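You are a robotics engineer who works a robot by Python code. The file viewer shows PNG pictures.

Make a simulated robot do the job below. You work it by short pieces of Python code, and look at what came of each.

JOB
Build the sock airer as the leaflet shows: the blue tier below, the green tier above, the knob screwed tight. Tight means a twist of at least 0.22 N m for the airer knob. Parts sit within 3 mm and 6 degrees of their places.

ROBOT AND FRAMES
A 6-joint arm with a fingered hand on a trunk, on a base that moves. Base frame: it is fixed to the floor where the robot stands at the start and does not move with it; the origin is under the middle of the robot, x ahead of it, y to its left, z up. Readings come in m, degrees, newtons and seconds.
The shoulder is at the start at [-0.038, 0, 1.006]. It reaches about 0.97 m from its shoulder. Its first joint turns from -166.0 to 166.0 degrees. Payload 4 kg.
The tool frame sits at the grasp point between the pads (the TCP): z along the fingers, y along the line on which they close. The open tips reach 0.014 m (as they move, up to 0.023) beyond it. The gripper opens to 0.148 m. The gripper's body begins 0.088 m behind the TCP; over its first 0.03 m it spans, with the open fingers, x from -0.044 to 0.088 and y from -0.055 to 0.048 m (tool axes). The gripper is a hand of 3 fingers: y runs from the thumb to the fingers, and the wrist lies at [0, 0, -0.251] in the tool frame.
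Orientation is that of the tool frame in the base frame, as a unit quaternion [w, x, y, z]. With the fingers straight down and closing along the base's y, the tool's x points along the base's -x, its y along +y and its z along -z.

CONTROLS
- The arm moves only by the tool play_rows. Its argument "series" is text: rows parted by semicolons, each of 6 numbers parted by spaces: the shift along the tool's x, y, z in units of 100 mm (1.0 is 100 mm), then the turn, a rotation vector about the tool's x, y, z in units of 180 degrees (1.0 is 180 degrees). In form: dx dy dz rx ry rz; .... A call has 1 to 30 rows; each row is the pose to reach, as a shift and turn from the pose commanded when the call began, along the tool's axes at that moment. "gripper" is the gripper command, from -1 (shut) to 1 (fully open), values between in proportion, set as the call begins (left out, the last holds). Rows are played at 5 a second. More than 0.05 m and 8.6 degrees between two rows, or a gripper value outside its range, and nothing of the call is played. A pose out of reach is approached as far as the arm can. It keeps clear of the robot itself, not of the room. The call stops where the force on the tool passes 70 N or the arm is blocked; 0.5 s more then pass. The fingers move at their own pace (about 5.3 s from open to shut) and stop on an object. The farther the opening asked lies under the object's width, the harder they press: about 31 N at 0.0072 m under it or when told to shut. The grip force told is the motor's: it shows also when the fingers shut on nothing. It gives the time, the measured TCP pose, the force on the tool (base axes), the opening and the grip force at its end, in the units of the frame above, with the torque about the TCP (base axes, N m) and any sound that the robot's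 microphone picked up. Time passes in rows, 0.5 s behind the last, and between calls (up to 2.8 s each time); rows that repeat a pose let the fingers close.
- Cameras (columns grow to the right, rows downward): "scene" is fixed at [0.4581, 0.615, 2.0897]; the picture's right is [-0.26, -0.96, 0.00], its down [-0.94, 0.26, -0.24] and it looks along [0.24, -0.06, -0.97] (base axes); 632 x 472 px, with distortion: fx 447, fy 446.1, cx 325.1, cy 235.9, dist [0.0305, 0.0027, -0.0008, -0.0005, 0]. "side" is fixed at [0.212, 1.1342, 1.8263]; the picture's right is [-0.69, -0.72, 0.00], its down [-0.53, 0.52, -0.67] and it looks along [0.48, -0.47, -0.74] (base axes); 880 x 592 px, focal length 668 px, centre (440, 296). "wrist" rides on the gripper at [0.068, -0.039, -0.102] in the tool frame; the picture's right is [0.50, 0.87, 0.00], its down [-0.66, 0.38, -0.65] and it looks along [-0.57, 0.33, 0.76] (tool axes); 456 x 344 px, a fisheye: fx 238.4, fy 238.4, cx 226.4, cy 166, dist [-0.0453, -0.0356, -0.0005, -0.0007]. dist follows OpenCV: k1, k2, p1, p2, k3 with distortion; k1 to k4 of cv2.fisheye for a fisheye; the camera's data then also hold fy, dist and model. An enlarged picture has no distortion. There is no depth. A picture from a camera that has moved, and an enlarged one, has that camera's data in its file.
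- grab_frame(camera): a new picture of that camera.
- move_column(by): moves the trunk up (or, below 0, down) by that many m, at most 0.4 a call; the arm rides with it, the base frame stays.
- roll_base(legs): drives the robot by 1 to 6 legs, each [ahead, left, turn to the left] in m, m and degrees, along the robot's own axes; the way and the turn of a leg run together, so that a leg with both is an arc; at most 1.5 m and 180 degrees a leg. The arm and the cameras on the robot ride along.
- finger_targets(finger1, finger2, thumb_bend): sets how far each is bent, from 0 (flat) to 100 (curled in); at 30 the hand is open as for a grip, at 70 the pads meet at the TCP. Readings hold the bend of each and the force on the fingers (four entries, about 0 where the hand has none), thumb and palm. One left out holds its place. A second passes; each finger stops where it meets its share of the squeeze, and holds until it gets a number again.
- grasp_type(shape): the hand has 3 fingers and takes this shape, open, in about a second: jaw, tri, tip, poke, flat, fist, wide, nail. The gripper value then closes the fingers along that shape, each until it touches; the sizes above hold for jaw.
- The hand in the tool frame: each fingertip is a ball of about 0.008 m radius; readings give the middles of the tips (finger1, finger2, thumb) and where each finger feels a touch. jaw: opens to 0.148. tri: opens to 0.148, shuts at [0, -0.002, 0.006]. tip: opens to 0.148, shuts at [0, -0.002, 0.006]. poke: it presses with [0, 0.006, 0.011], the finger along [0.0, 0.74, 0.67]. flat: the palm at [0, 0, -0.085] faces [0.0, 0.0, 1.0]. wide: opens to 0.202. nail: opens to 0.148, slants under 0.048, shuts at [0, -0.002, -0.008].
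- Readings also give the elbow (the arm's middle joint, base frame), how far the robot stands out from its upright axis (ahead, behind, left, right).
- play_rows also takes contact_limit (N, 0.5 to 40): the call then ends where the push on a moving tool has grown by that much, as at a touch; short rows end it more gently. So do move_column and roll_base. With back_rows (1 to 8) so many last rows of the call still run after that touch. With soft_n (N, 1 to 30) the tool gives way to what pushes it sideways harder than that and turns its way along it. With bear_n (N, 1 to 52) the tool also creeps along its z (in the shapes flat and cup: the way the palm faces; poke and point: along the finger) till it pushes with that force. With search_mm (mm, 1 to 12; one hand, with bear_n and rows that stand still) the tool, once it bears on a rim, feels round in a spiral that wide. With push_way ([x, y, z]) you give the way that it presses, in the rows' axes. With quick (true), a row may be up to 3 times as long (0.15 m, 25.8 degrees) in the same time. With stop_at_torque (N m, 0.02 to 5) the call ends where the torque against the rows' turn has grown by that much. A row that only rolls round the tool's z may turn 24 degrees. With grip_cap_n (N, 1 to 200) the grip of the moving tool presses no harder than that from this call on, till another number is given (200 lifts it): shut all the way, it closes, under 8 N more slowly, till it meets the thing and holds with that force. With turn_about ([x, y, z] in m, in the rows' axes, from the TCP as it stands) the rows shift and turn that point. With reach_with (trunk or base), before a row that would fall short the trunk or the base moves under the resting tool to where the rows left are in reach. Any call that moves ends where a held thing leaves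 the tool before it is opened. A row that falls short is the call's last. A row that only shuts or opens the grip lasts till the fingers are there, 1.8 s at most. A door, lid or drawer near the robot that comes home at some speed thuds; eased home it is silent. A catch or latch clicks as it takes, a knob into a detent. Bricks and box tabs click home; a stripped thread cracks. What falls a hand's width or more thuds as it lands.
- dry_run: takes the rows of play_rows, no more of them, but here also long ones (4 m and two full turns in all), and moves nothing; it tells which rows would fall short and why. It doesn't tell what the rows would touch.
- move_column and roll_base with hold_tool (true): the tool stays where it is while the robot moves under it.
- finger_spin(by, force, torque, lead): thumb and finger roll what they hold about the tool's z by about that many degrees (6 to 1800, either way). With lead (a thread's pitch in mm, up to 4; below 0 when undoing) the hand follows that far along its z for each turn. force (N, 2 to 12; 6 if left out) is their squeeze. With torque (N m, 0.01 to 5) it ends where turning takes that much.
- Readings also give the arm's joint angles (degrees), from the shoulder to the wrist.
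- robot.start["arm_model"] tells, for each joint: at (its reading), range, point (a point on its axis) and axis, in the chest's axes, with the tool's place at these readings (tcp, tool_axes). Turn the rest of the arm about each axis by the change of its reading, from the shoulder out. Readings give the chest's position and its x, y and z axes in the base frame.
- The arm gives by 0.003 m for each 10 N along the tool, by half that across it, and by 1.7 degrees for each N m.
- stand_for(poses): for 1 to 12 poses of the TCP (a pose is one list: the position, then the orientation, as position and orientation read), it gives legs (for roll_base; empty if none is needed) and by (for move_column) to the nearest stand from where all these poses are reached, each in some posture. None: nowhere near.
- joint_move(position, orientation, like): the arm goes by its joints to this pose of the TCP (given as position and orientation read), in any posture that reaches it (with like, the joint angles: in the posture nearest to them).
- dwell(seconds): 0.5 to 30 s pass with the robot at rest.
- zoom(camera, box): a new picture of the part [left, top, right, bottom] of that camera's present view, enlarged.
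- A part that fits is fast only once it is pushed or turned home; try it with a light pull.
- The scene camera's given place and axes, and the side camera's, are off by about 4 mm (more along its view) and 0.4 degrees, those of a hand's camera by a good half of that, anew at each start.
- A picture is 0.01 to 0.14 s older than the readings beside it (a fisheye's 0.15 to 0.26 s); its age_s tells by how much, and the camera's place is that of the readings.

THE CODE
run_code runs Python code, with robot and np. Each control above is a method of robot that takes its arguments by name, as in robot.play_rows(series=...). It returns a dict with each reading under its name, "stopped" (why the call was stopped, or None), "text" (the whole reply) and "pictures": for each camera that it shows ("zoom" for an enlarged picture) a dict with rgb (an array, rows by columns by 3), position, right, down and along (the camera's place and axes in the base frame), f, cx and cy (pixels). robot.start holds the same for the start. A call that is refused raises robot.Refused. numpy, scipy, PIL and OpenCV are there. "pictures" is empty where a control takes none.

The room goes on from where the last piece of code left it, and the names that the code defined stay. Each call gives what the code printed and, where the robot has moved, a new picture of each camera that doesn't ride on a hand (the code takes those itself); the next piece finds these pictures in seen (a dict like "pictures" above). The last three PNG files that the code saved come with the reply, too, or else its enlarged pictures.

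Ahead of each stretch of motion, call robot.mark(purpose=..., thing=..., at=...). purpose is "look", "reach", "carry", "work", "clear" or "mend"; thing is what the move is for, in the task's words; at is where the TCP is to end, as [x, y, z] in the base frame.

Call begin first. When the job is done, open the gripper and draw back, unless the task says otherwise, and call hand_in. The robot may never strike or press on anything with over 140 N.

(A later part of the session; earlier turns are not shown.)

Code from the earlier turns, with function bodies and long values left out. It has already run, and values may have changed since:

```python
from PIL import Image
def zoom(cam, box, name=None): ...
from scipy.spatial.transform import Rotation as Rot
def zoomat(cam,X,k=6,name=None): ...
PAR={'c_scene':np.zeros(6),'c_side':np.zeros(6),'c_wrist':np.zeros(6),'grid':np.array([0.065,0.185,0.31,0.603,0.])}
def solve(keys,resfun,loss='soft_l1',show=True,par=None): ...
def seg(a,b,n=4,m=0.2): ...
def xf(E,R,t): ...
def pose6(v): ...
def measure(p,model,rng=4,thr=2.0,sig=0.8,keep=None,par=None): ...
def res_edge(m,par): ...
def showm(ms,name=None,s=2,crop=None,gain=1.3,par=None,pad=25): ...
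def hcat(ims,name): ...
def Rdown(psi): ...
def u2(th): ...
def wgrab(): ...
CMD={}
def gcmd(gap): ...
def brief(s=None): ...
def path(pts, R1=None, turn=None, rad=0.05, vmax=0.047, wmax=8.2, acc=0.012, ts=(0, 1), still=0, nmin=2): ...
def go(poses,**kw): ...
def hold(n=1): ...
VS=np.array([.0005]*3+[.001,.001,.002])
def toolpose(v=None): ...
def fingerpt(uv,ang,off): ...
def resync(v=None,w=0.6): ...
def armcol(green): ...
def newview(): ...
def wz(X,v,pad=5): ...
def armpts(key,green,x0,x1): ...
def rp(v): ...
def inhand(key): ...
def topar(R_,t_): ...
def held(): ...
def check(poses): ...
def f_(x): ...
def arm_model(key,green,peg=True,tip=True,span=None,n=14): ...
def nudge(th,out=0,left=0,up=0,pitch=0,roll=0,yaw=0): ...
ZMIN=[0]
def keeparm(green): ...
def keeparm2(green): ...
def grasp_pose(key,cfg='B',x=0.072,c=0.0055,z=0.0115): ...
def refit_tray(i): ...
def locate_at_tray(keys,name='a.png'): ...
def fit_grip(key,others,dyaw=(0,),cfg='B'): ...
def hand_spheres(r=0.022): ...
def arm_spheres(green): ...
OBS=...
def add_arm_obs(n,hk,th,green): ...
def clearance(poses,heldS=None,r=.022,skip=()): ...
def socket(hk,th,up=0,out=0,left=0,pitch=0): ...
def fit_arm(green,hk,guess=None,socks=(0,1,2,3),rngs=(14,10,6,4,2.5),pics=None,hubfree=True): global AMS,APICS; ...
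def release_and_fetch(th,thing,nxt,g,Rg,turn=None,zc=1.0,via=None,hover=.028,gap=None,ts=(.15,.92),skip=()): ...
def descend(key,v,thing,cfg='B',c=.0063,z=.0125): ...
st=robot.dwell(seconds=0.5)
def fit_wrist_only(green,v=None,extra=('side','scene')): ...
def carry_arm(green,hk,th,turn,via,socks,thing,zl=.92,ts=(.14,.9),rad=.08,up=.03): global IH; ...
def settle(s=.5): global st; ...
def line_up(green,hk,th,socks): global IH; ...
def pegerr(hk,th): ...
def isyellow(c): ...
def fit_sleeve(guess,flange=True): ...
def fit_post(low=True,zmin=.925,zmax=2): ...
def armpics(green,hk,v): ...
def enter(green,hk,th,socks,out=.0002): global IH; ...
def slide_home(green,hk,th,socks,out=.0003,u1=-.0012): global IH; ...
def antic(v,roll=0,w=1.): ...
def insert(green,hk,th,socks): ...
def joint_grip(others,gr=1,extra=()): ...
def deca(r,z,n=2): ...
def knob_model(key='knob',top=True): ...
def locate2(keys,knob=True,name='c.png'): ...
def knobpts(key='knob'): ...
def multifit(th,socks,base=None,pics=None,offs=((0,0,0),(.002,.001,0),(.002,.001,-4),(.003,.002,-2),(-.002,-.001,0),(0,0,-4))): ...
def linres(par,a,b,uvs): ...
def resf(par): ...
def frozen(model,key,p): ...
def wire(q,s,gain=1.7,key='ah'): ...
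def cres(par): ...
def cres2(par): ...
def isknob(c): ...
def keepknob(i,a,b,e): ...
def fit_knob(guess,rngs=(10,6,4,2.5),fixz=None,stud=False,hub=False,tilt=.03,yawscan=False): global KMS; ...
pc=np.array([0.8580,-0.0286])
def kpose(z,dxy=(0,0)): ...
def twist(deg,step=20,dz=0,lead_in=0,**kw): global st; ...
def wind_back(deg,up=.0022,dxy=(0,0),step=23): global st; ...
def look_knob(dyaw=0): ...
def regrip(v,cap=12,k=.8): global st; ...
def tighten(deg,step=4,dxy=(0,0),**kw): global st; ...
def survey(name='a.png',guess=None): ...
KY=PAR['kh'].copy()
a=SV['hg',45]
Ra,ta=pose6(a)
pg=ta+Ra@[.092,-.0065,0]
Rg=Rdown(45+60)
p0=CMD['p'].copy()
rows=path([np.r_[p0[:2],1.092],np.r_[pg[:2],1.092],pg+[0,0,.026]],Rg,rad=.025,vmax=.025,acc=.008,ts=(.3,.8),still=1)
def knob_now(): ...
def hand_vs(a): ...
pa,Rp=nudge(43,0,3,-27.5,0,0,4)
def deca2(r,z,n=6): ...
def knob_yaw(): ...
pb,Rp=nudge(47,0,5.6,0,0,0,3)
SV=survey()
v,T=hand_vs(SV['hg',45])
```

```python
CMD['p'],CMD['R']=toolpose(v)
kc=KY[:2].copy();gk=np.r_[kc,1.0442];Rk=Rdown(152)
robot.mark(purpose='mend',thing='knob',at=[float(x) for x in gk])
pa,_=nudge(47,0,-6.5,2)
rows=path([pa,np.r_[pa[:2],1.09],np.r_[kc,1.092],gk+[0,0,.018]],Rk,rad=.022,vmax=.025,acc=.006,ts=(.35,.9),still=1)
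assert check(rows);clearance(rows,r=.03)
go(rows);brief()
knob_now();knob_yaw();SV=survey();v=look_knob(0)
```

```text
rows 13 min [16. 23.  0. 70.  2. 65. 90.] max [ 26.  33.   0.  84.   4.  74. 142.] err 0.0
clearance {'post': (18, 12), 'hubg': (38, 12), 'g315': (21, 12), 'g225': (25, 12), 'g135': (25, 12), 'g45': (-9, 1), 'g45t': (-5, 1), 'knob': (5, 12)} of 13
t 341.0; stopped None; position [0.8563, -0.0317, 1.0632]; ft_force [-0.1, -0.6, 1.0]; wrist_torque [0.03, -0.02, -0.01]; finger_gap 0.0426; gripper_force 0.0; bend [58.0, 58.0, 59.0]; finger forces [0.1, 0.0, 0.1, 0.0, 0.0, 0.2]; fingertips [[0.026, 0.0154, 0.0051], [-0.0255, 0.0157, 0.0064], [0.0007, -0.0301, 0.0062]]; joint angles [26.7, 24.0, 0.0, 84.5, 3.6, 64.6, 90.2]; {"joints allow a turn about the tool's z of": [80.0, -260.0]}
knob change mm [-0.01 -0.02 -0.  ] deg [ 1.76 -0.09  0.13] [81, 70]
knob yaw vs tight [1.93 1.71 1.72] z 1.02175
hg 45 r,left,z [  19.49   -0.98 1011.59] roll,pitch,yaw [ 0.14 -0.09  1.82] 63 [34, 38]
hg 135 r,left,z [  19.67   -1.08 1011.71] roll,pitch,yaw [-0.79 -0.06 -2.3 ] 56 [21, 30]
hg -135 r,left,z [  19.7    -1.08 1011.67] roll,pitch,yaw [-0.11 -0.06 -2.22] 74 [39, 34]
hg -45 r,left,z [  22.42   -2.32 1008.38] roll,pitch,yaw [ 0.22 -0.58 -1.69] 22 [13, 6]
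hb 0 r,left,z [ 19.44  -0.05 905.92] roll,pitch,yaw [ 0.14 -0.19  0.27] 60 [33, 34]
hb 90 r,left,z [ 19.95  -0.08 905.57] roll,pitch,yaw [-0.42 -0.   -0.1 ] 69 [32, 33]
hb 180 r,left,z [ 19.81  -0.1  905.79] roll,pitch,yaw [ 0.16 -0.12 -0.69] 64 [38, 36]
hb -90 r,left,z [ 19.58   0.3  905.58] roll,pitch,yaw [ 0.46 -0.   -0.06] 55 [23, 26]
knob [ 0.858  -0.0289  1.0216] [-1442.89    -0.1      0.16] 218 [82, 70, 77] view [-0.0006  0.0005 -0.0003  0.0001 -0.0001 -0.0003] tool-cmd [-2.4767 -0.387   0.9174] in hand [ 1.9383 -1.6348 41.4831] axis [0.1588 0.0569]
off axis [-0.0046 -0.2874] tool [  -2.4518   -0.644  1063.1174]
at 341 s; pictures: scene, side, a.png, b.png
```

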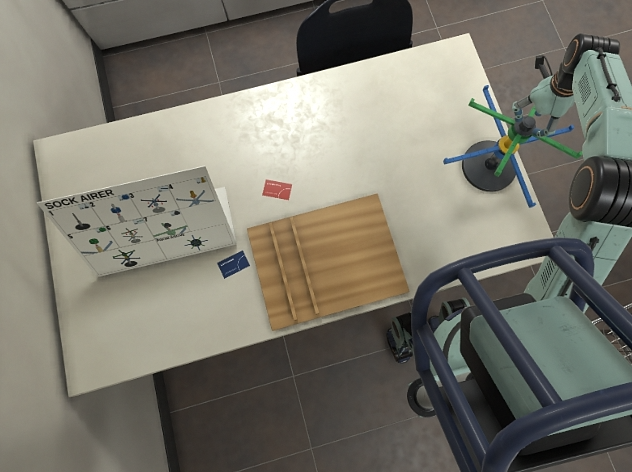

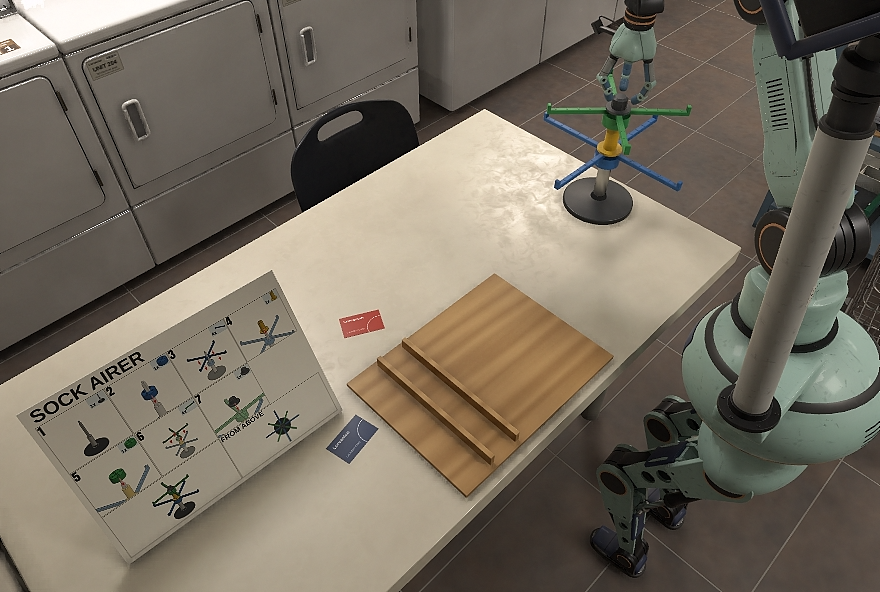

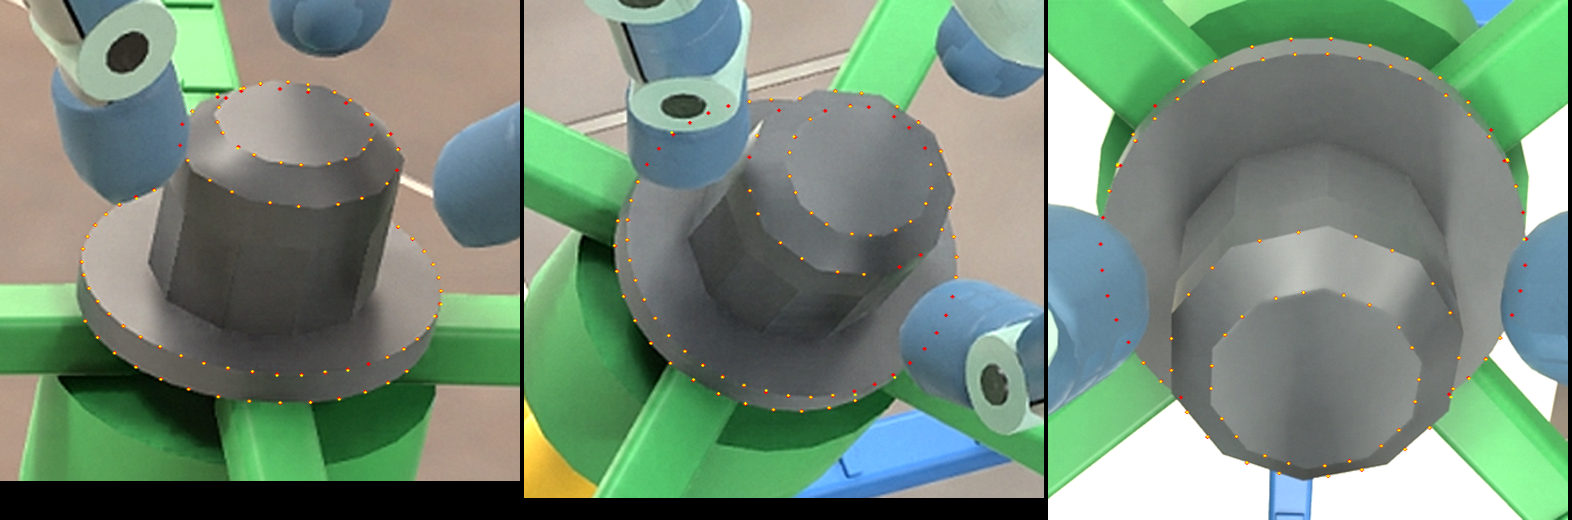

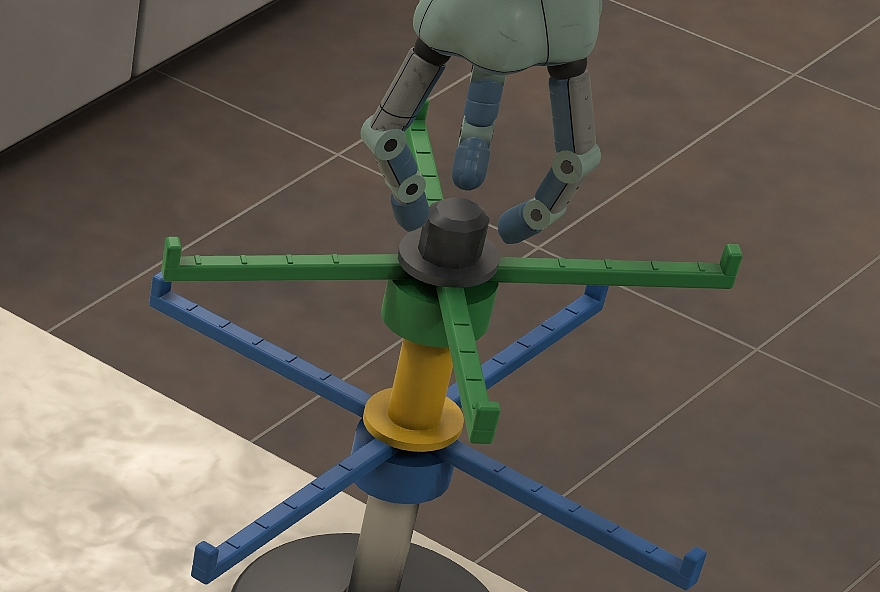

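```python
CMD['p'],CMD['R']=toolpose(v)
go(path([gk+[0,0,.010],gk],Rdown(153),rad=.004,vmax=.006,acc=.004,ts=(0,.6)),contact_limit=4);brief()
v=look_knob(0)
assert not st['stopped'] and np.linalg.norm(toolpose(v)[0]-gk)<.0035
regrip(v,cap=25,k=.7)
assert st['gripper_force']>10 and np.linalg.norm(st['ft_force'][:2])<5
robot.mark(purpose='work',thing='knob',at=[float(x) for x in gk])
q0=st['joint angles'][-1]
tighten(60,step=2.5,bear_n=4,stop_at_torque=.46)
dq=st['joint angles'][-1]-q0;print(dq)
v=look_knob(dq-4);SV=survey()
```

```text
t 342.4; stopped None; position [0.8603, -0.0301, 1.0436]; ft_force [0.0, 0.3, 0.1]; wrist_torque [0.0, -0.02, -0.01]; finger_gap 0.0426; gripper_force 0.1; bend [58.0, 58.0, 59.0]; finger forces [0.0, 0.0, 0.0, 0.0, 0.1, 0.0]; fingertips [[0.026, 0.0154, 0.0051], [-0.0255, 0.0157, 0.0064], [0.0007, -0.0301, 0.0062]]; joint angles [26.4, 25.8, 0.0, 85.0, 3.6, 62.4, 88.8]; {"joints allow a turn about the tool's z of": [80.0, -260.0]}
knob [ 0.858  -0.0289  1.0216] [-1442.81    -0.04     0.12] 204 [67, 71, 71] view [-0.0018  0.0011  0.0023  0.0003 -0.0001 -0.0003] tool-cmd [ 0.9778 -0.6026 -0.0656] in hand [-1.0924 -0.1314 22.5509] axis [0.0733 0.0706]
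off axis [ 0.0499 -0.305 ] tool [   1.0027   -0.8597 1044.1344]
t 344.2; stopped None; position [0.859, -0.0297, 1.0435]; ft_force [-0.6, 2.3, -0.5]; wrist_torque [0.04, -0.02, 0.06]; finger_gap 0.0267; gripper_force 25.3; bend [63.0, 62.0, 63.0]; finger forces [21.2, 22.8, 0.1, 0.1, 24.3, 0.1]; fingertips [[0.0178, 0.0098, 0.0054], [-0.0186, 0.0122, 0.0062], [0.0003, -0.02, 0.0053]]; joint angles [26.3, 25.5, 0.0, 85.4, 3.7, 62.2, 88.8]; {'mean force': [-0.86, 1.17, 0.22], 'touch': [[0.0138, 0.0085, 0.0053], [-0.0149, 0.009, 0.0059], [0.0007, -0.0161, 0.0061]], "joints allow a turn about the tool's z of": [80.0, -260.0]}
t 350.7; stopped stopped in row 20: the torque grew by the amount asked; the commanded pose is now the measured one; position [0.8617, -0.03, 1.0423]; ft_force [1.1, 0.0, -0.2]; wrist_torque [0.01, 0.03, 0.42]; finger_gap 0.0268; gripper_force 25.4; bend [63.0, 62.0, 64.0]; finger forces [26.4, 26.5, 0.1, 0.0, 21.1, 0.0]; fingertips [[0.0174, 0.0125, 0.005], [-0.0204, 0.0121, 0.0068], [-0.0002, -0.0197, 0.0051]]; joint angles [26.3, 25.7, 0.0, 85.4, 4.0, 61.9, 133.1]; {'touch': [[0.0133, 0.011, 0.0051], [-0.0166, 0.0085, 0.0058], [0.0001, -0.0142, 0.0055]], "joints allow a turn about the tool's z of": [30.0, -300.0], 'stopped in row 20': 'the torque grew by the amount asked; the commanded pose is now the measured one'}
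44.3
knob [ 0.858  -0.0289  1.0216] [-1461.85     0.06     0.06] 180 [72, 60, 67] view [ 0.0002 -0.0001 -0.0004 -0.0001 -0.0001 -0.0001] tool-cmd [-0.9236  1.9847 -0.343 ] in hand [-0.0996  3.0149 20.3635] axis [ 0.0728 -0.2539]
off axis [-0.0387 -0.2628] tool [   2.7764    0.5847 1041.957 ]
hg 45 r,left,z [  19.39   -1.31 1011.86] roll,pitch,yaw [-0.29  0.06 -0.07] 62 [30, 38]
hg 135 r,left,z [  20.09   -1.67 1011.7 ] roll,pitch,yaw [-0.56 -0.05 -3.84] 57 [24, 30]
hg -135 r,left,z [  19.6    -1.86 1011.83] roll,pitch,yaw [-0.41  0.09 -3.64] 58 [38, 33]
hg -45 r,left,z [  20.18   -1.56 1011.45] roll,pitch,yaw [-0.01  0.14 -3.77] 32 [26, 3]
hb 0 r,left,z [ 19.44  -0.23 905.91] roll,pitch,yaw [ 0.09 -0.16 -0.06] 63 [34, 35]
hb 90 r,left,z [ 19.89  -0.14 905.65] roll,pitch,yaw [-0.42  0.01 -0.43] 70 [32, 33]
hb 180 r,left,z [ 19.72  -0.42 906.15] roll,pitch,yaw [ 0.08  0.08 -0.96] 63 [38, 37]
hb -90 r,left,z [ 19.62   0.19 905.5 ] roll,pitch,yaw [ 0.45 -0.06 -0.39] 58 [23, 30]
at 351 s; pictures: scene, side, a.png, b.png
```

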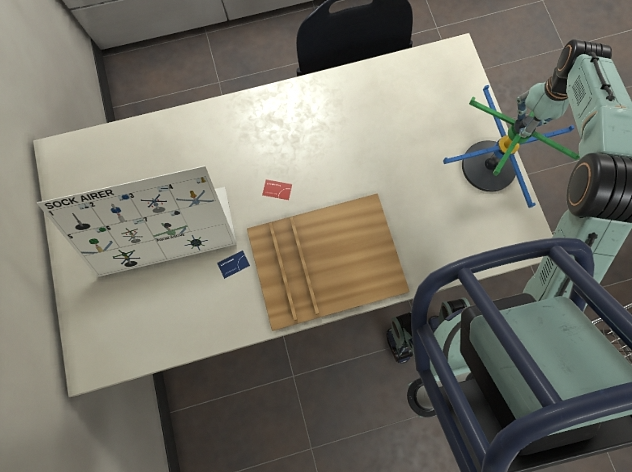

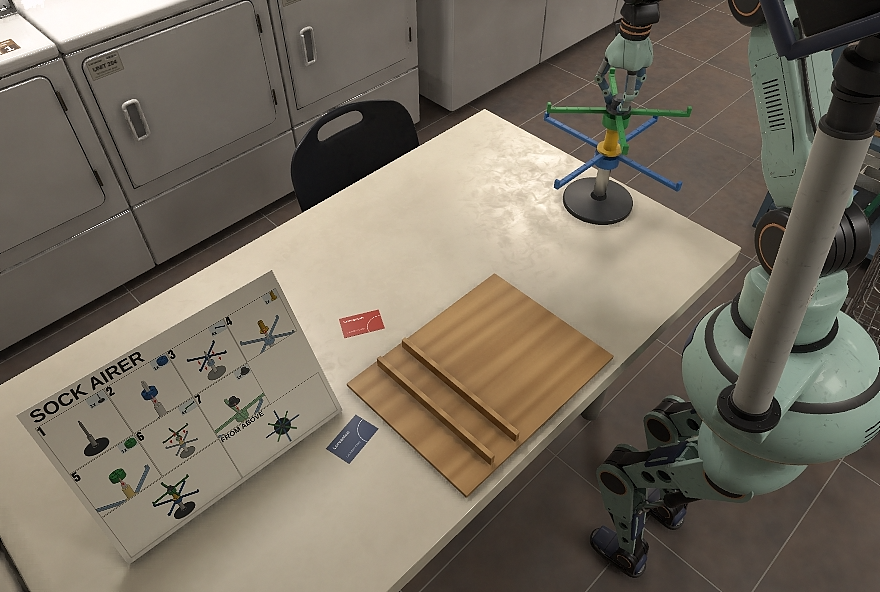

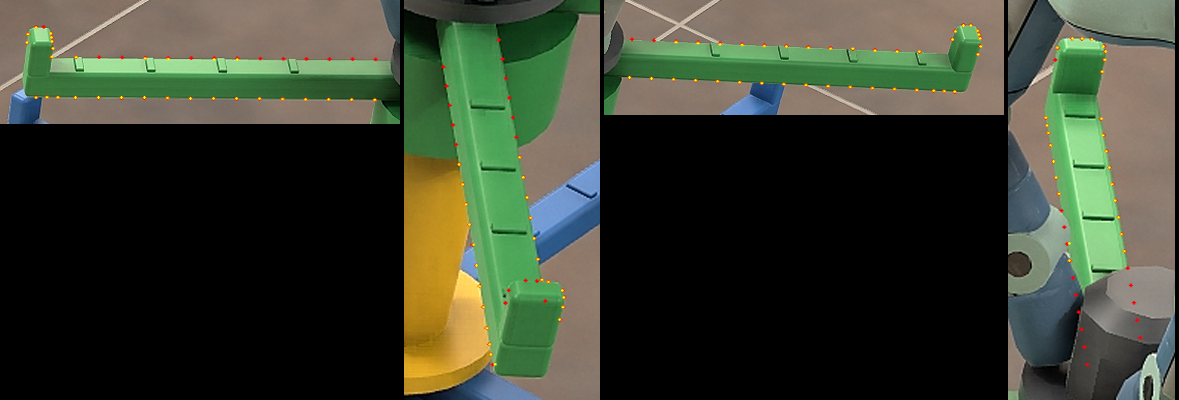

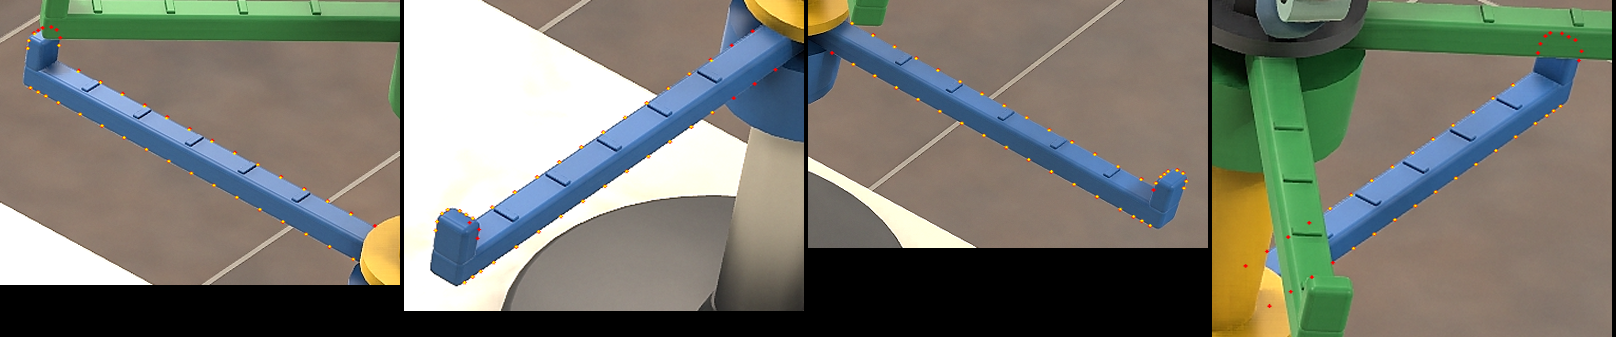

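```python
print(st['text'][-300:])
KY=PAR['kh'].copy();CMD['p'],CMD['R']=toolpose(v)
a=SV['hg',45];Ra,ta=pose6(a)
pg=ta+Ra@[.098,-.009,0];pg[2]=1.0232;Rg=Rdown(105)
robot.mark(purpose='clear',thing='knob',at=[float(pc[0]),float(pc[1]),1.085])
rows=path([np.r_[KY[:2],1.06],np.r_[KY[:2],1.094],np.r_[pg[:2],1.092],pg+[0,0,.026]],Rg,rad=.025,vmax=.025,acc=.008,ts=(.3,.8),still=1)
assert check(rows);clearance(rows,r=.031)
go(hold(1),gripper=gcmd(.046));brief()
assert st['finger_gap']>.04 and max(st['finger forces'])<1
robot.mark(purpose='mend',thing='green arm',at=[float(x) for x in pg])
go(rows);brief()
knob_now();knob_yaw();SV=survey();v,T=hand_vs(SV['hg',45])
```

```text
heading: [0.3793, 0.2092, 0.1]
stands out: [0.565, 0.278, 0.337, 0.313]
chest position: [0.3257, 0.206, 1.129]
chest axes: [[0.9912, -0.0001, -0.1324], [0.0001, 1.0, -0.0001], [0.1324, 0.0001, 0.9912]]
stopped in row 20: the torque grew by the amount asked; the commanded pose is now the measured one
rows 12 min [ 16.  23.   0.  67.   2.  63. 133.] max [ 27.  34.   0.  85.   4.  74. 149.] err 0.0
clearance {'post': (10, 1), 'hubg': (20, 1), 'g315': (12, 1), 'g225': (8, 1), 'g135': (0, 1), 'g45': (7, 1), 'g45t': (13, 11), 'knob': (1, 1)} of 12
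t 351.9; stopped None; position [0.8614, -0.0301, 1.0421]; ft_force [-0.4, 0.7, 0.0]; wrist_torque [-0.02, 0.03, -0.03]; finger_gap 0.0473; gripper_force 0.1; bend [57.0, 57.0, 57.0]; finger forces [0.0, 0.0, 0.1, 0.0, 0.0, 0.1]; fingertips [[0.0272, 0.0159, 0.0059], [-0.0274, 0.0155, 0.0061], [-0.0003, -0.0304, 0.006]]; joint angles [26.3, 25.7, 0.0, 85.4, 4.0, 61.9, 134.0]; {'mean force': [-0.09, 0.34, 0.62], "joints allow a turn about the tool's z of": [30.0, -300.0]}
t 354.4; stopped None; position [0.9496, 0.0454, 1.0492]; ft_force [-0.6, 0.1, -0.2]; wrist_torque [-0.04, 0.01, -0.01]; finger_gap 0.0471; gripper_force 0.0; bend [57.0, 57.0, 57.0]; finger forces [0.0, 0.0, 0.0, 0.0, 0.1, 0.1]; fingertips [[0.0272, 0.0159, 0.0059], [-0.0274, 0.0155, 0.0061], [-0.0003, -0.0304, 0.006]]; joint angles [15.9, 34.3, 0.0, 68.1, 2.4, 70.3, 148.9]; {"joints allow a turn about the tool's z of": [20.0, -320.0]}
knob change mm [ 0.05 -0.06  0.02] deg [ 1.15 -0.2   0.13] [82, 85]
knob yaw vs tight [1.05 1.02 1.1 ] z 1.02163
hg 45 r,left,z [  19.36   -1.25 1011.75] roll,pitch,yaw [-0.66  0.08  0.29] 60 [27, 34]
hg 135 r,left,z [  19.84   -1.24 1011.52] roll,pitch,yaw [-0.66 -0.1  -3.64] 50 [22, 30]
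hg -135 r,left,z [  19.8    -1.67 1011.91] roll,pitch,yaw [-0.26  0.13 -3.04] 40 [39, 4]
hg -45 r,left,z [  21.46   -2.04 1010.6 ] roll,pitch,yaw [-0.21  0.12 -3.29] 36 [30, 5]
hb 0 r,left,z [ 19.47  -0.19 905.95] roll,pitch,yaw [ 0.21 -0.14 -0.09] 55 [34, 27]
hb 90 r,left,z [ 19.89  -0.11 905.73] roll,pitch,yaw [-0.42  0.04 -0.44] 70 [32, 33]
hb 180 r,left,z [ 19.99  -0.05 905.65] roll,pitch,yaw [ 0.65 -0.25 -1.14] 57 [38, 34]
hb -90 r,left,z [ 20.12   0.12 905.42] roll,pitch,yaw [ 0.76  0.03 -0.27] 34 [25, 6]
view [ 0.0005  0.0011  0.0037  0.0024 -0.0028  0.0001] tool-cmd [1.2197 0.6022 2.9041]
[[ 71.7 -25.8  34.1]
 [ 99.9  20.9  34.7]
 [125.5 -25.8  34.4]]
at 354 s; pictures: scene, side, a.png, b.png, c.png
```

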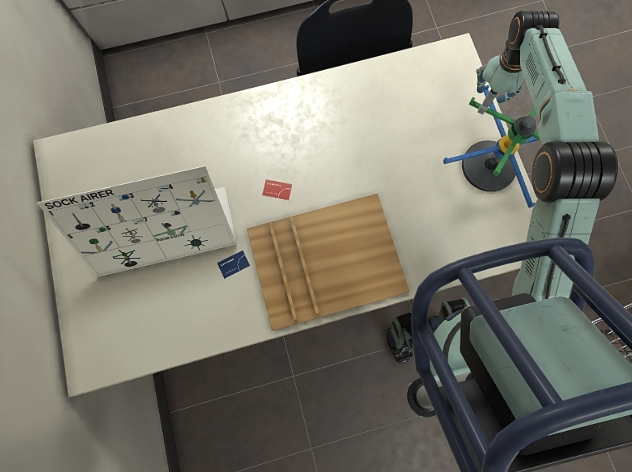

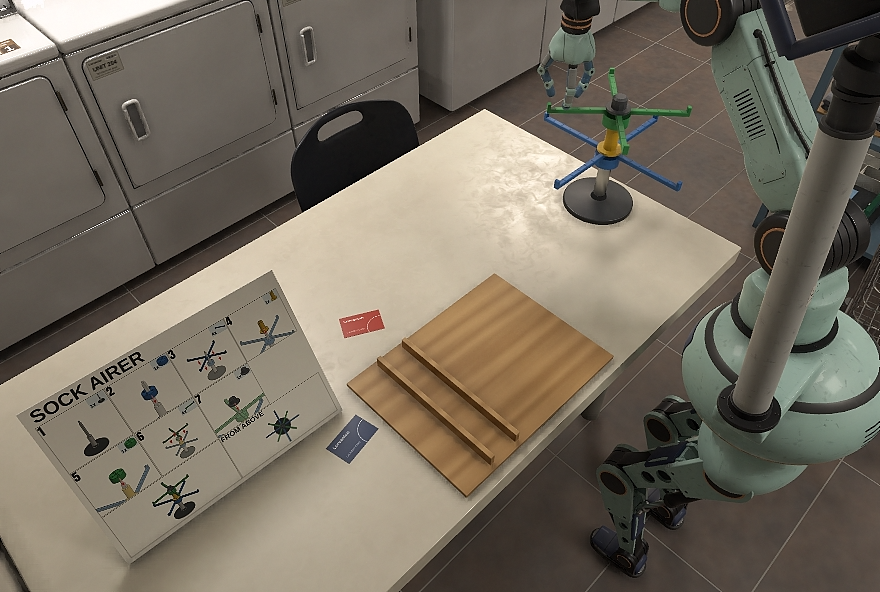

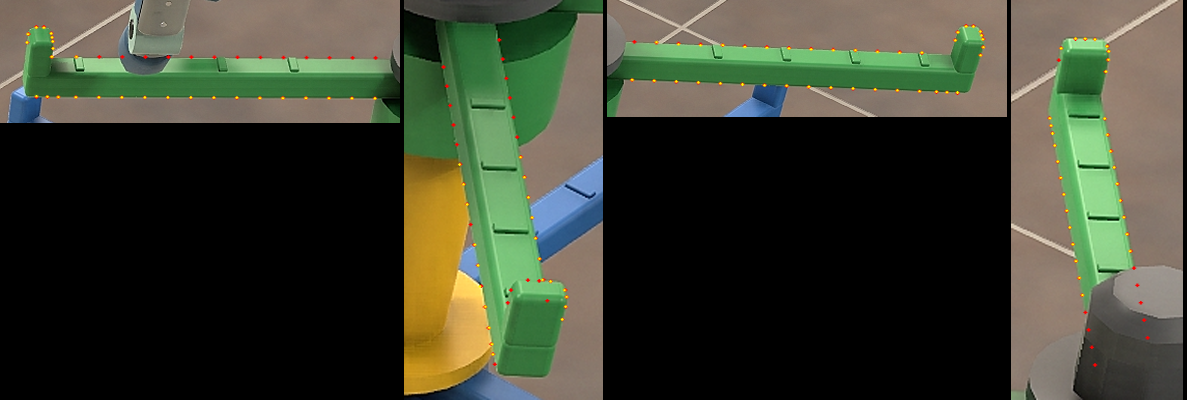

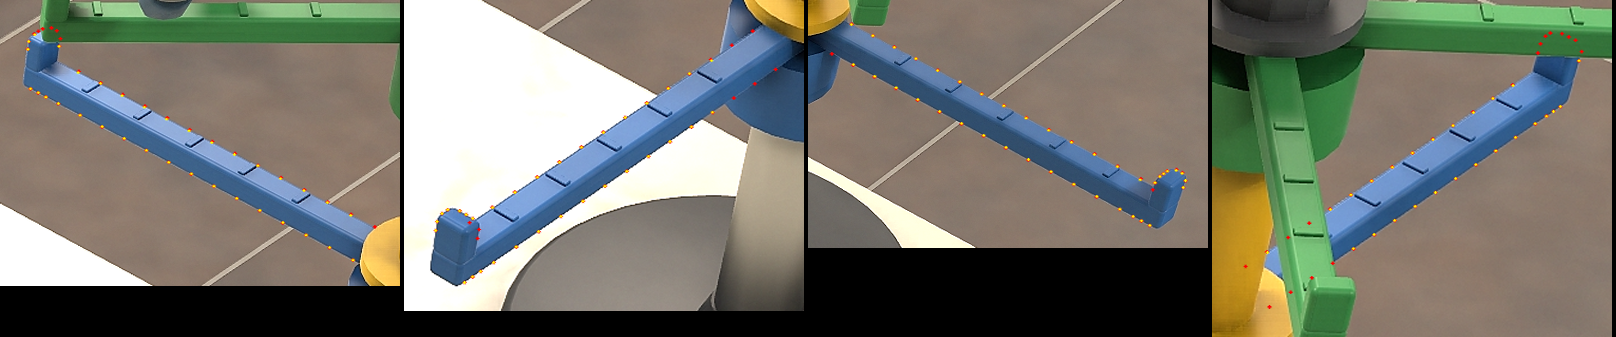

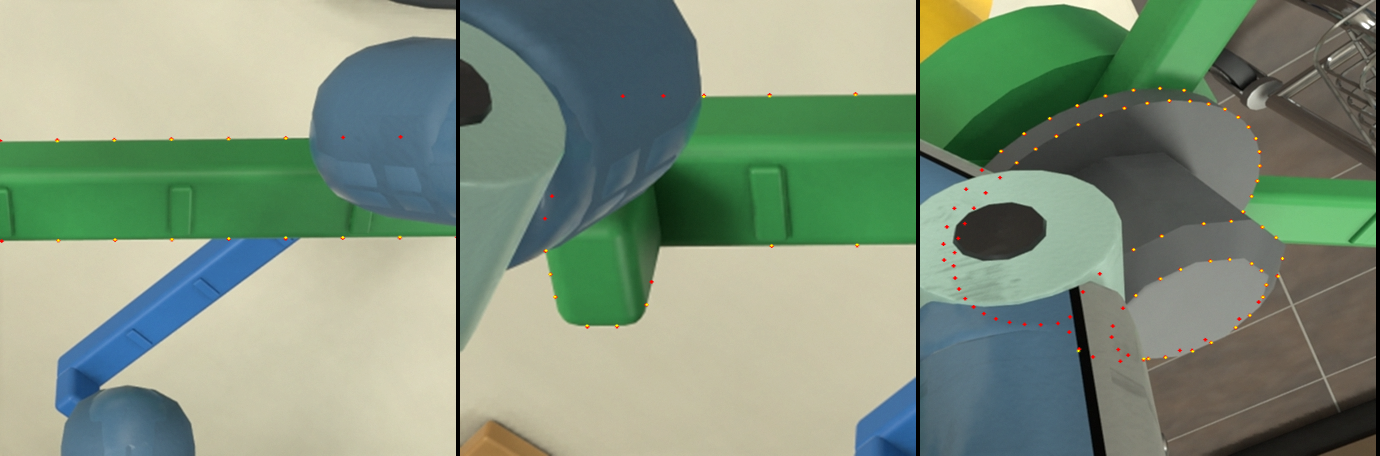

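```python
CMD['p'],CMD['R']=toolpose(v)
pa,_=nudge(45,0,-2,-28);pb,_=nudge(45,0,-13.7,-28)
robot.mark(purpose='mend',thing='green arm',at=[float(x) for x in pb])
go(path([pa,pb],rad=.003,vmax=.004,acc=.0025,still=1),contact_limit=2.5);brief()
knob_now();SV=survey();v,T=hand_vs(SV['hg',45])
```

```text
t 357.0; stopped None; position [0.9583, 0.034, 1.0218]; ft_force [0.4, 0.4, 0.2]; wrist_torque [0.0, -0.03, 0.0]; finger_gap 0.0471; gripper_force 0.1; bend [57.0, 57.0, 57.0]; finger forces [0.0, 0.3, 0.0, 0.0, 0.1, 0.0]; fingertips [[0.0272, 0.0159, 0.0059], [-0.0268, 0.015, 0.0058], [-0.0003, -0.0304, 0.006]]; joint angles [16.7, 37.7, 0.0, 66.5, 2.5, 68.5, 148.1]; {"joints allow a turn about the tool's z of": [20.0, -320.0]}
knob change mm [ 0.04 -0.07 -0.03] deg [ 0.89 -0.09 -0.06] [82, 82]
hg 45 r,left,z [  19.35   -0.88 1011.75] roll,pitch,yaw [-0.39 -0.08 -3.73] 57 [21, 35]
hg 135 r,left,z [  19.89   -1.3  1011.45] roll,pitch,yaw [-0.71 -0.07 -3.57] 48 [22, 30]
hg -135 r,left,z [  20.5    -1.85 1011.7 ] roll,pitch,yaw [-1.92  0.87 -2.03] 36 [39, 2]
hg -45 r,left,z [  20.86   -1.75 1011.29] roll,pitch,yaw [-0.11  0.28 -3.35] 36 [30, 3]
hb 0 r,left,z [ 20.91   0.4  905.56] roll,pitch,yaw [ 9.85 -0.1   0.  ] 53 [35, 19]
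hb 90 r,left,z [ 19.88  -0.16 905.66] roll,pitch,yaw [-0.38  0.01 -0.43] 70 [32, 33]
hb 180 r,left,z [ 19.97  -0.01 905.6 ] roll,pitch,yaw [ 0.77 -0.22 -1.13] 57 [38, 31]
hb -90 r,left,z [ 20.16   0.17 905.4 ] roll,pitch,yaw [ 0.53  0.04 -0.25] 36 [25, 6]
view [ 0.0015  0.0007  0.0004  0.0049 -0.0008  0.0005] tool-cmd [-0.9592 -1.583  -1.8994]
[[ 72.5 -34.8   3.9]
 [ 97.6  12.9   4.8]
 [126.2 -31.2   4.1]]
at 357 s; pictures: scene, side, a.png, b.png, c.png
```

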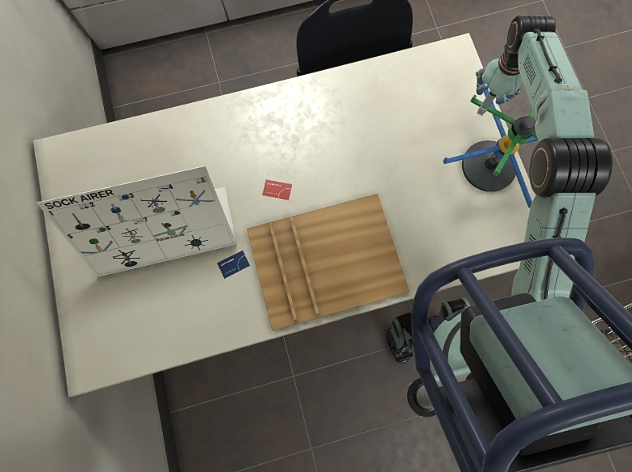

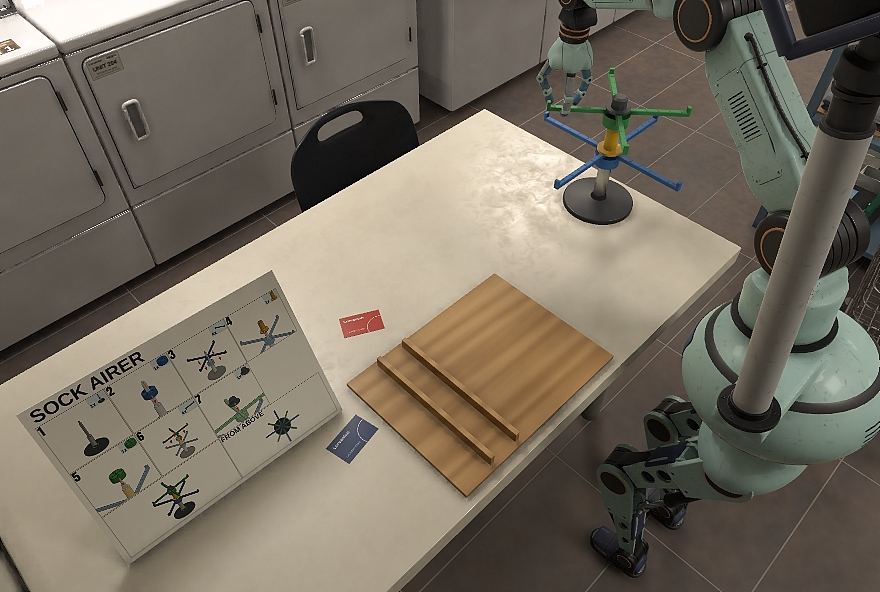

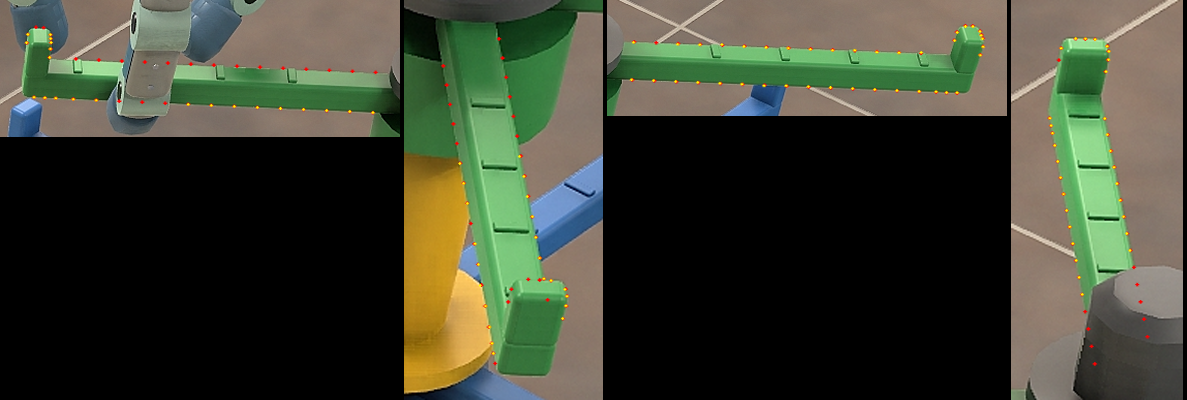

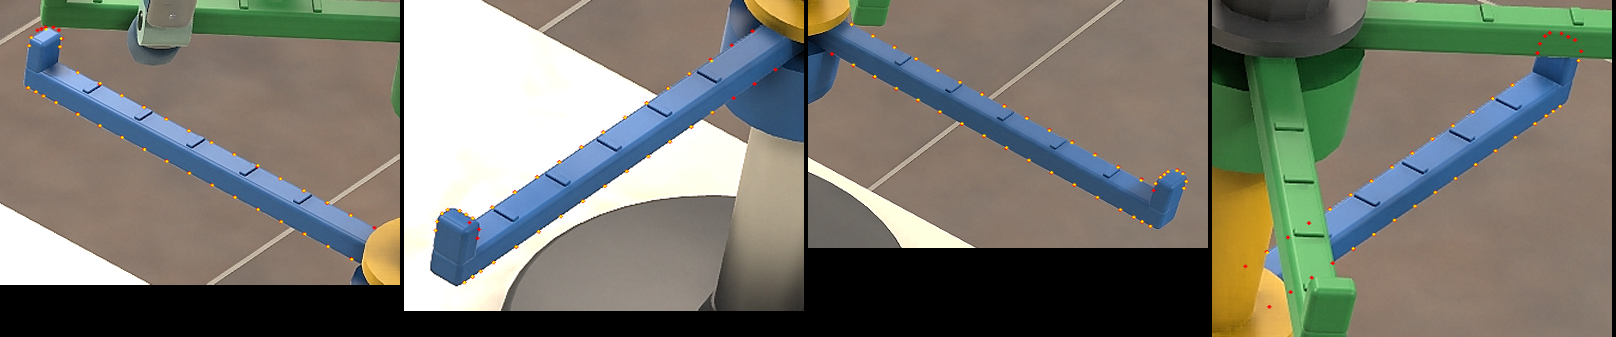

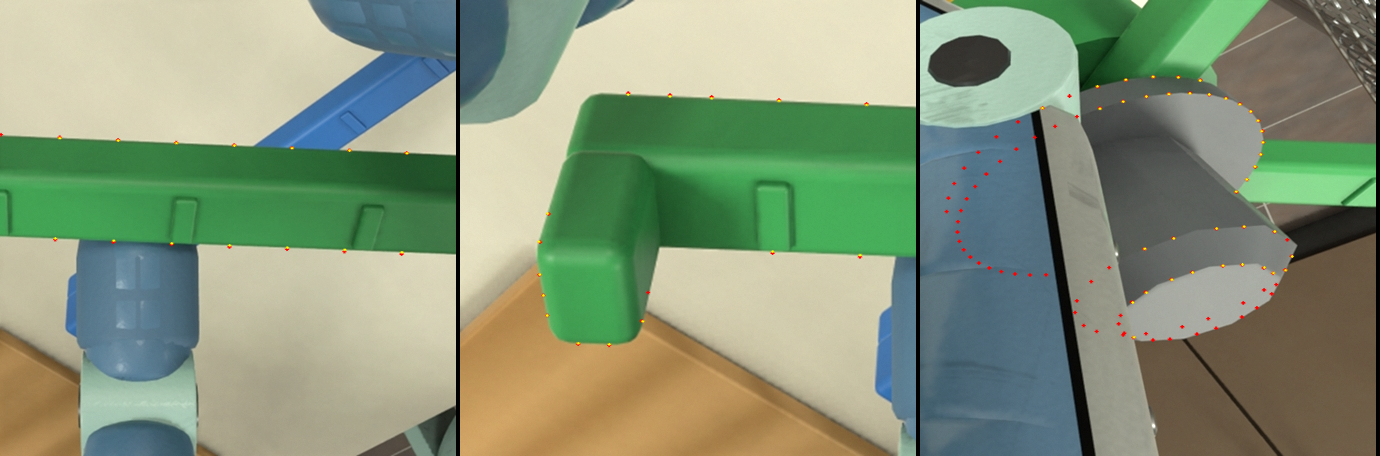

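```python
CMD['p'],CMD['R']=toolpose(v)
pa,_=nudge(42,0,7,2);pe=np.array([.90,.17,1.19])
robot.mark(purpose='clear',thing='sock airer',at=[float(x) for x in pe])
rows=path([pa,np.r_[pa[:2],1.12],pe],rad=.04,vmax=.035,acc=.007)
assert check(rows)
go(rows,gripper=1);brief();settle(1.5)
knob_now();knob_yaw();SV=survey()
zoomat('side',[*pc,.92],3,'a.png');zoom('side',[130,440,230,530],'b.png');Image.fromarray(wgrab()['rgb']).resize((912,688),Image.BICUBIC).save('c.png')
```

```text
rows 12 min [  4.  18.   0.  61.   1.  68. 148.] max [ 16.  37.   0.  71.   3.  83. 161.] err 0.0
t 359.9; stopped None; position [0.9023, 0.169, 1.1853]; ft_force [-1.0, -1.0, 0.7]; wrist_torque [0.03, -0.03, -0.03]; finger_gap 0.1473; gripper_force 0.1; bend [30.0, 30.0, 30.0]; finger forces [0.0, 0.1, 0.0, 0.0, 0.0, 0.0]; fingertips [[0.0709, 0.0414, 0.006], [-0.0717, 0.0413, 0.0064], [0.0, -0.0822, 0.0061]]; joint angles [4.3, 18.6, 0.0, 71.4, 0.7, 82.3, 161.1]; {"joints allow a turn about the tool's z of": [10.0, -330.0]}
t 361.4; stopped None; position [0.902, 0.1692, 1.1855]; ft_force [0.7, 0.0, -0.2]; wrist_torque [-0.01, 0.01, 0.01]; finger_gap 0.1473; gripper_force 0.1; bend [30.0, 30.0, 30.0]; finger forces [0.0, 0.1, 0.0, 0.1, 0.2, 0.1]; fingertips [[0.0709, 0.0414, 0.006], [-0.0717, 0.0413, 0.0064], [0.0, -0.0822, 0.0061]]; joint angles [4.3, 18.6, 0.0, 71.4, 0.7, 82.4, 161.1]; {'mean force': [0.2, -0.07, -0.22]}
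knob change mm [ 0.06 -0.08  0.01] deg [ 1.41 -0.2   0.12] [83, 63]
knob yaw vs tight [1.3  1.3  1.19] z 1.02164
hg 45 r,left,z [  19.31   -0.53 1011.55] roll,pitch,yaw [ 5.49 -0.03 -3.66] 71 [36, 38]
hg 135 r,left,z [  19.74   -1.44 1011.69] roll,pitch,yaw [-0.7  -0.04 -3.44] 52 [21, 30]
hg -135 r,left,z [  20.93   -0.96 1011.36] roll,pitch,yaw [-1.25  0.89 -1.83] 37 [40, 0]
hg -45 r,left,z [  19.73   -1.41 1011.71] roll,pitch,yaw [-0.18  0.17 -3.33] 36 [30, 0]
hb 0 r,left,z [ 20.81   0.45 905.76] roll,pitch,yaw [ 9.01 -0.07 -0.1 ] 60 [35, 26]
hb 90 r,left,z [ 19.87  -0.13 905.65] roll,pitch,yaw [-0.49  0.02 -0.4 ] 69 [32, 33]
hb 180 r,left,z [ 19.96  -0.26 905.77] roll,pitch,yaw [ 0.09 -0.19 -1.04] 59 [38, 30]
hb -90 r,left,z [ 20.13   0.16 905.42] roll,pitch,yaw [ 0.6   0.04 -0.26] 34 [25, 4]
at 361 s; pictures: scene, side, a.png, b.png, c.png
```

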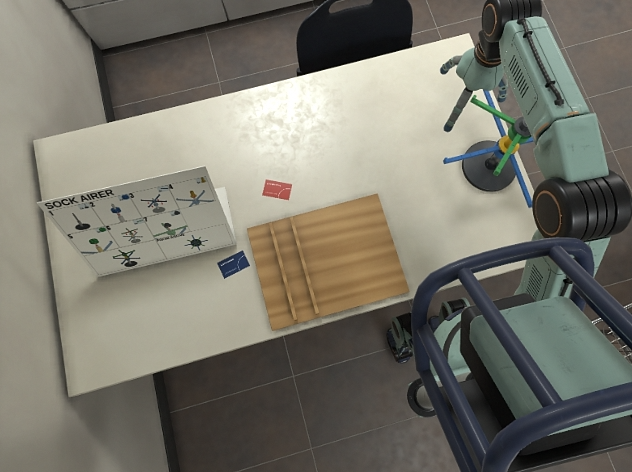

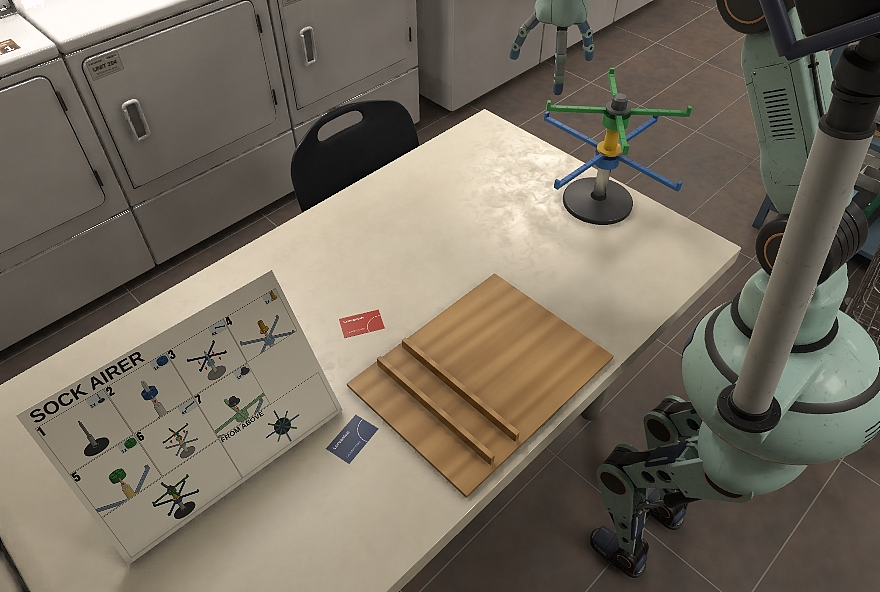

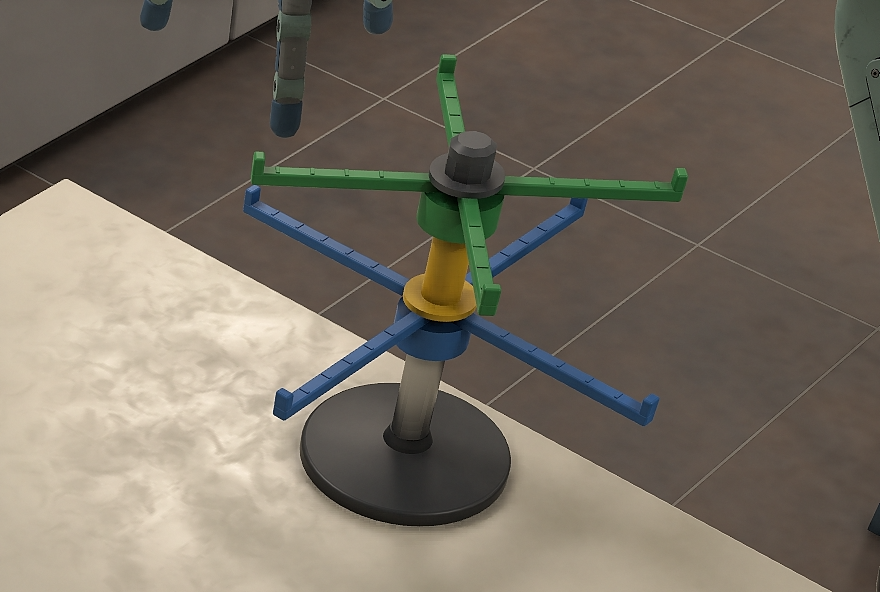

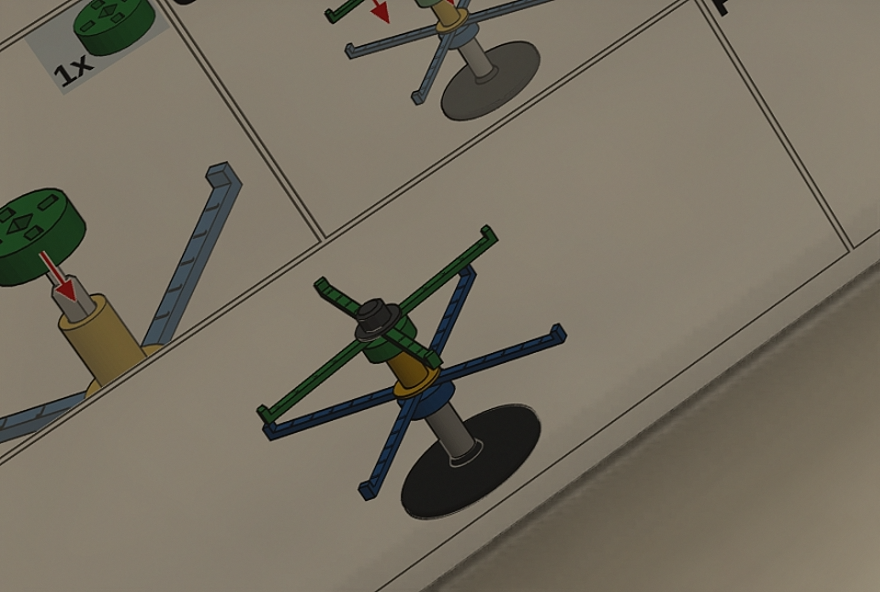

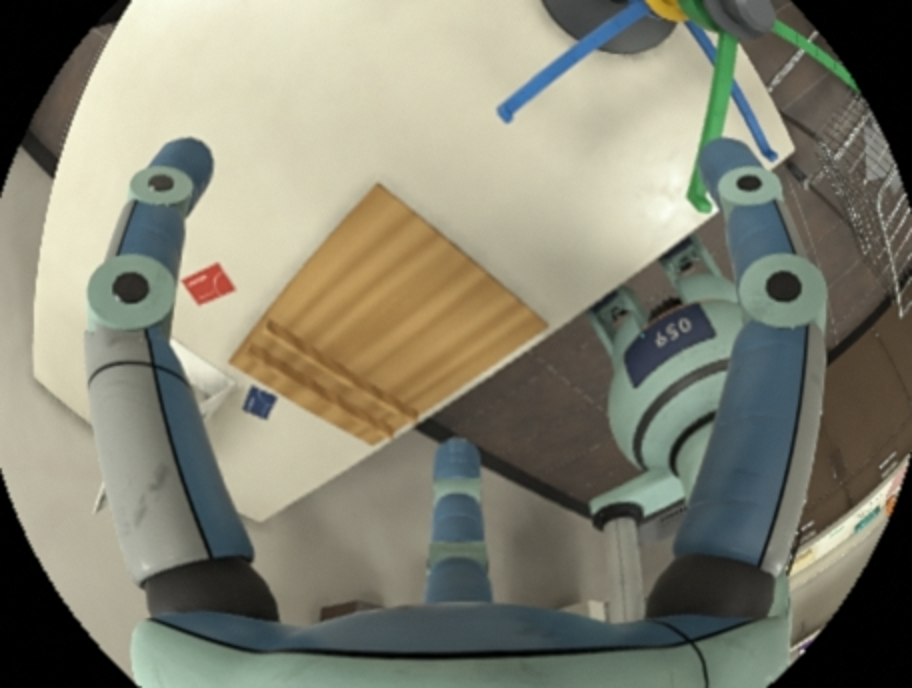

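```python
ims=[]
for key,gr,L in((('hg',45),1,.135),(('hb',0),0,.17)):
    a=SV[key];th=key[1];ZMIN[0]=a[2]-.002
    g0=np.r_[np.r_[pc+[0,-.0002],a[2]]+.0195*u2(np.degrees(a[3])),a[3],0,0];Ra,ta=pose6(g0)
    ps=[zoomat(c,ta+Ra@[L/2,0,.005],6) for c in('side','scene')]+[zoomat(c,ta+Ra@[L-.01,0,.01],12) for c in('side','scene')]
    for ro in(0,6):
        PAR['ax']=topar(Ra@Rot.from_euler('X',ro,degrees=True).as_matrix(),ta)
        for rng in(4,3,2):
            ms=[measure(q,frozen(arm_model('ax',gr,peg=False),'ax',q),rng*(2 if i>1 else 1),keep=keeparm(gr)) for i,q in enumerate(ps)]
            for m in ms[2:]: m['sd']=1.
            r=solve(['ax'],lambda par:[res_edge(m,par) for m in ms]+[(par['ax']-g0)/[.001,.001,.001,.05,.2,.2]],show=False,loss='cauchy')
        print(key,'start',ro,rp(PAR['ax']),PAR['ax'][:3],(np.abs(r.fun)<1).sum(),len(r.fun))
    ims.append([np.clip(zoomat(c,ta+Ra@[L-.012,0,.01],24)['rgb']*1.5,0,255).astype(np.uint8) for c in('side','scene')])
hcat(ims[0],'a.png');hcat(ims[1],'b.png')
Image.fromarray(np.clip(zoomat('side',[*pc,.968],7)['rgb']*1.6,0,255).astype(np.uint8)).resize((1320,888),Image.BICUBIC).save('c.png')
```

```text
('hg', 45) start 0 yaw 41.53 pitch(tip up) 0.04 roll 5.60 [ 0.8722 -0.0156  1.0114] 123 132
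('hg', 45) start 6 yaw 41.53 pitch(tip up) 0.03 roll 5.62 [ 0.8721 -0.0156  1.0114] 123 132
('hb', 0) start 0 yaw -0.10 pitch(tip up) 0.05 roll -2.25 [ 0.8771 -0.0291  0.9062] 91 115
('hb', 0) start 6 yaw -0.15 pitch(tip up) 0.04 roll 9.02 [ 0.8775 -0.0283  0.9058] 101 104
at 361 s; pictures: a.png, b.png, c.png
```

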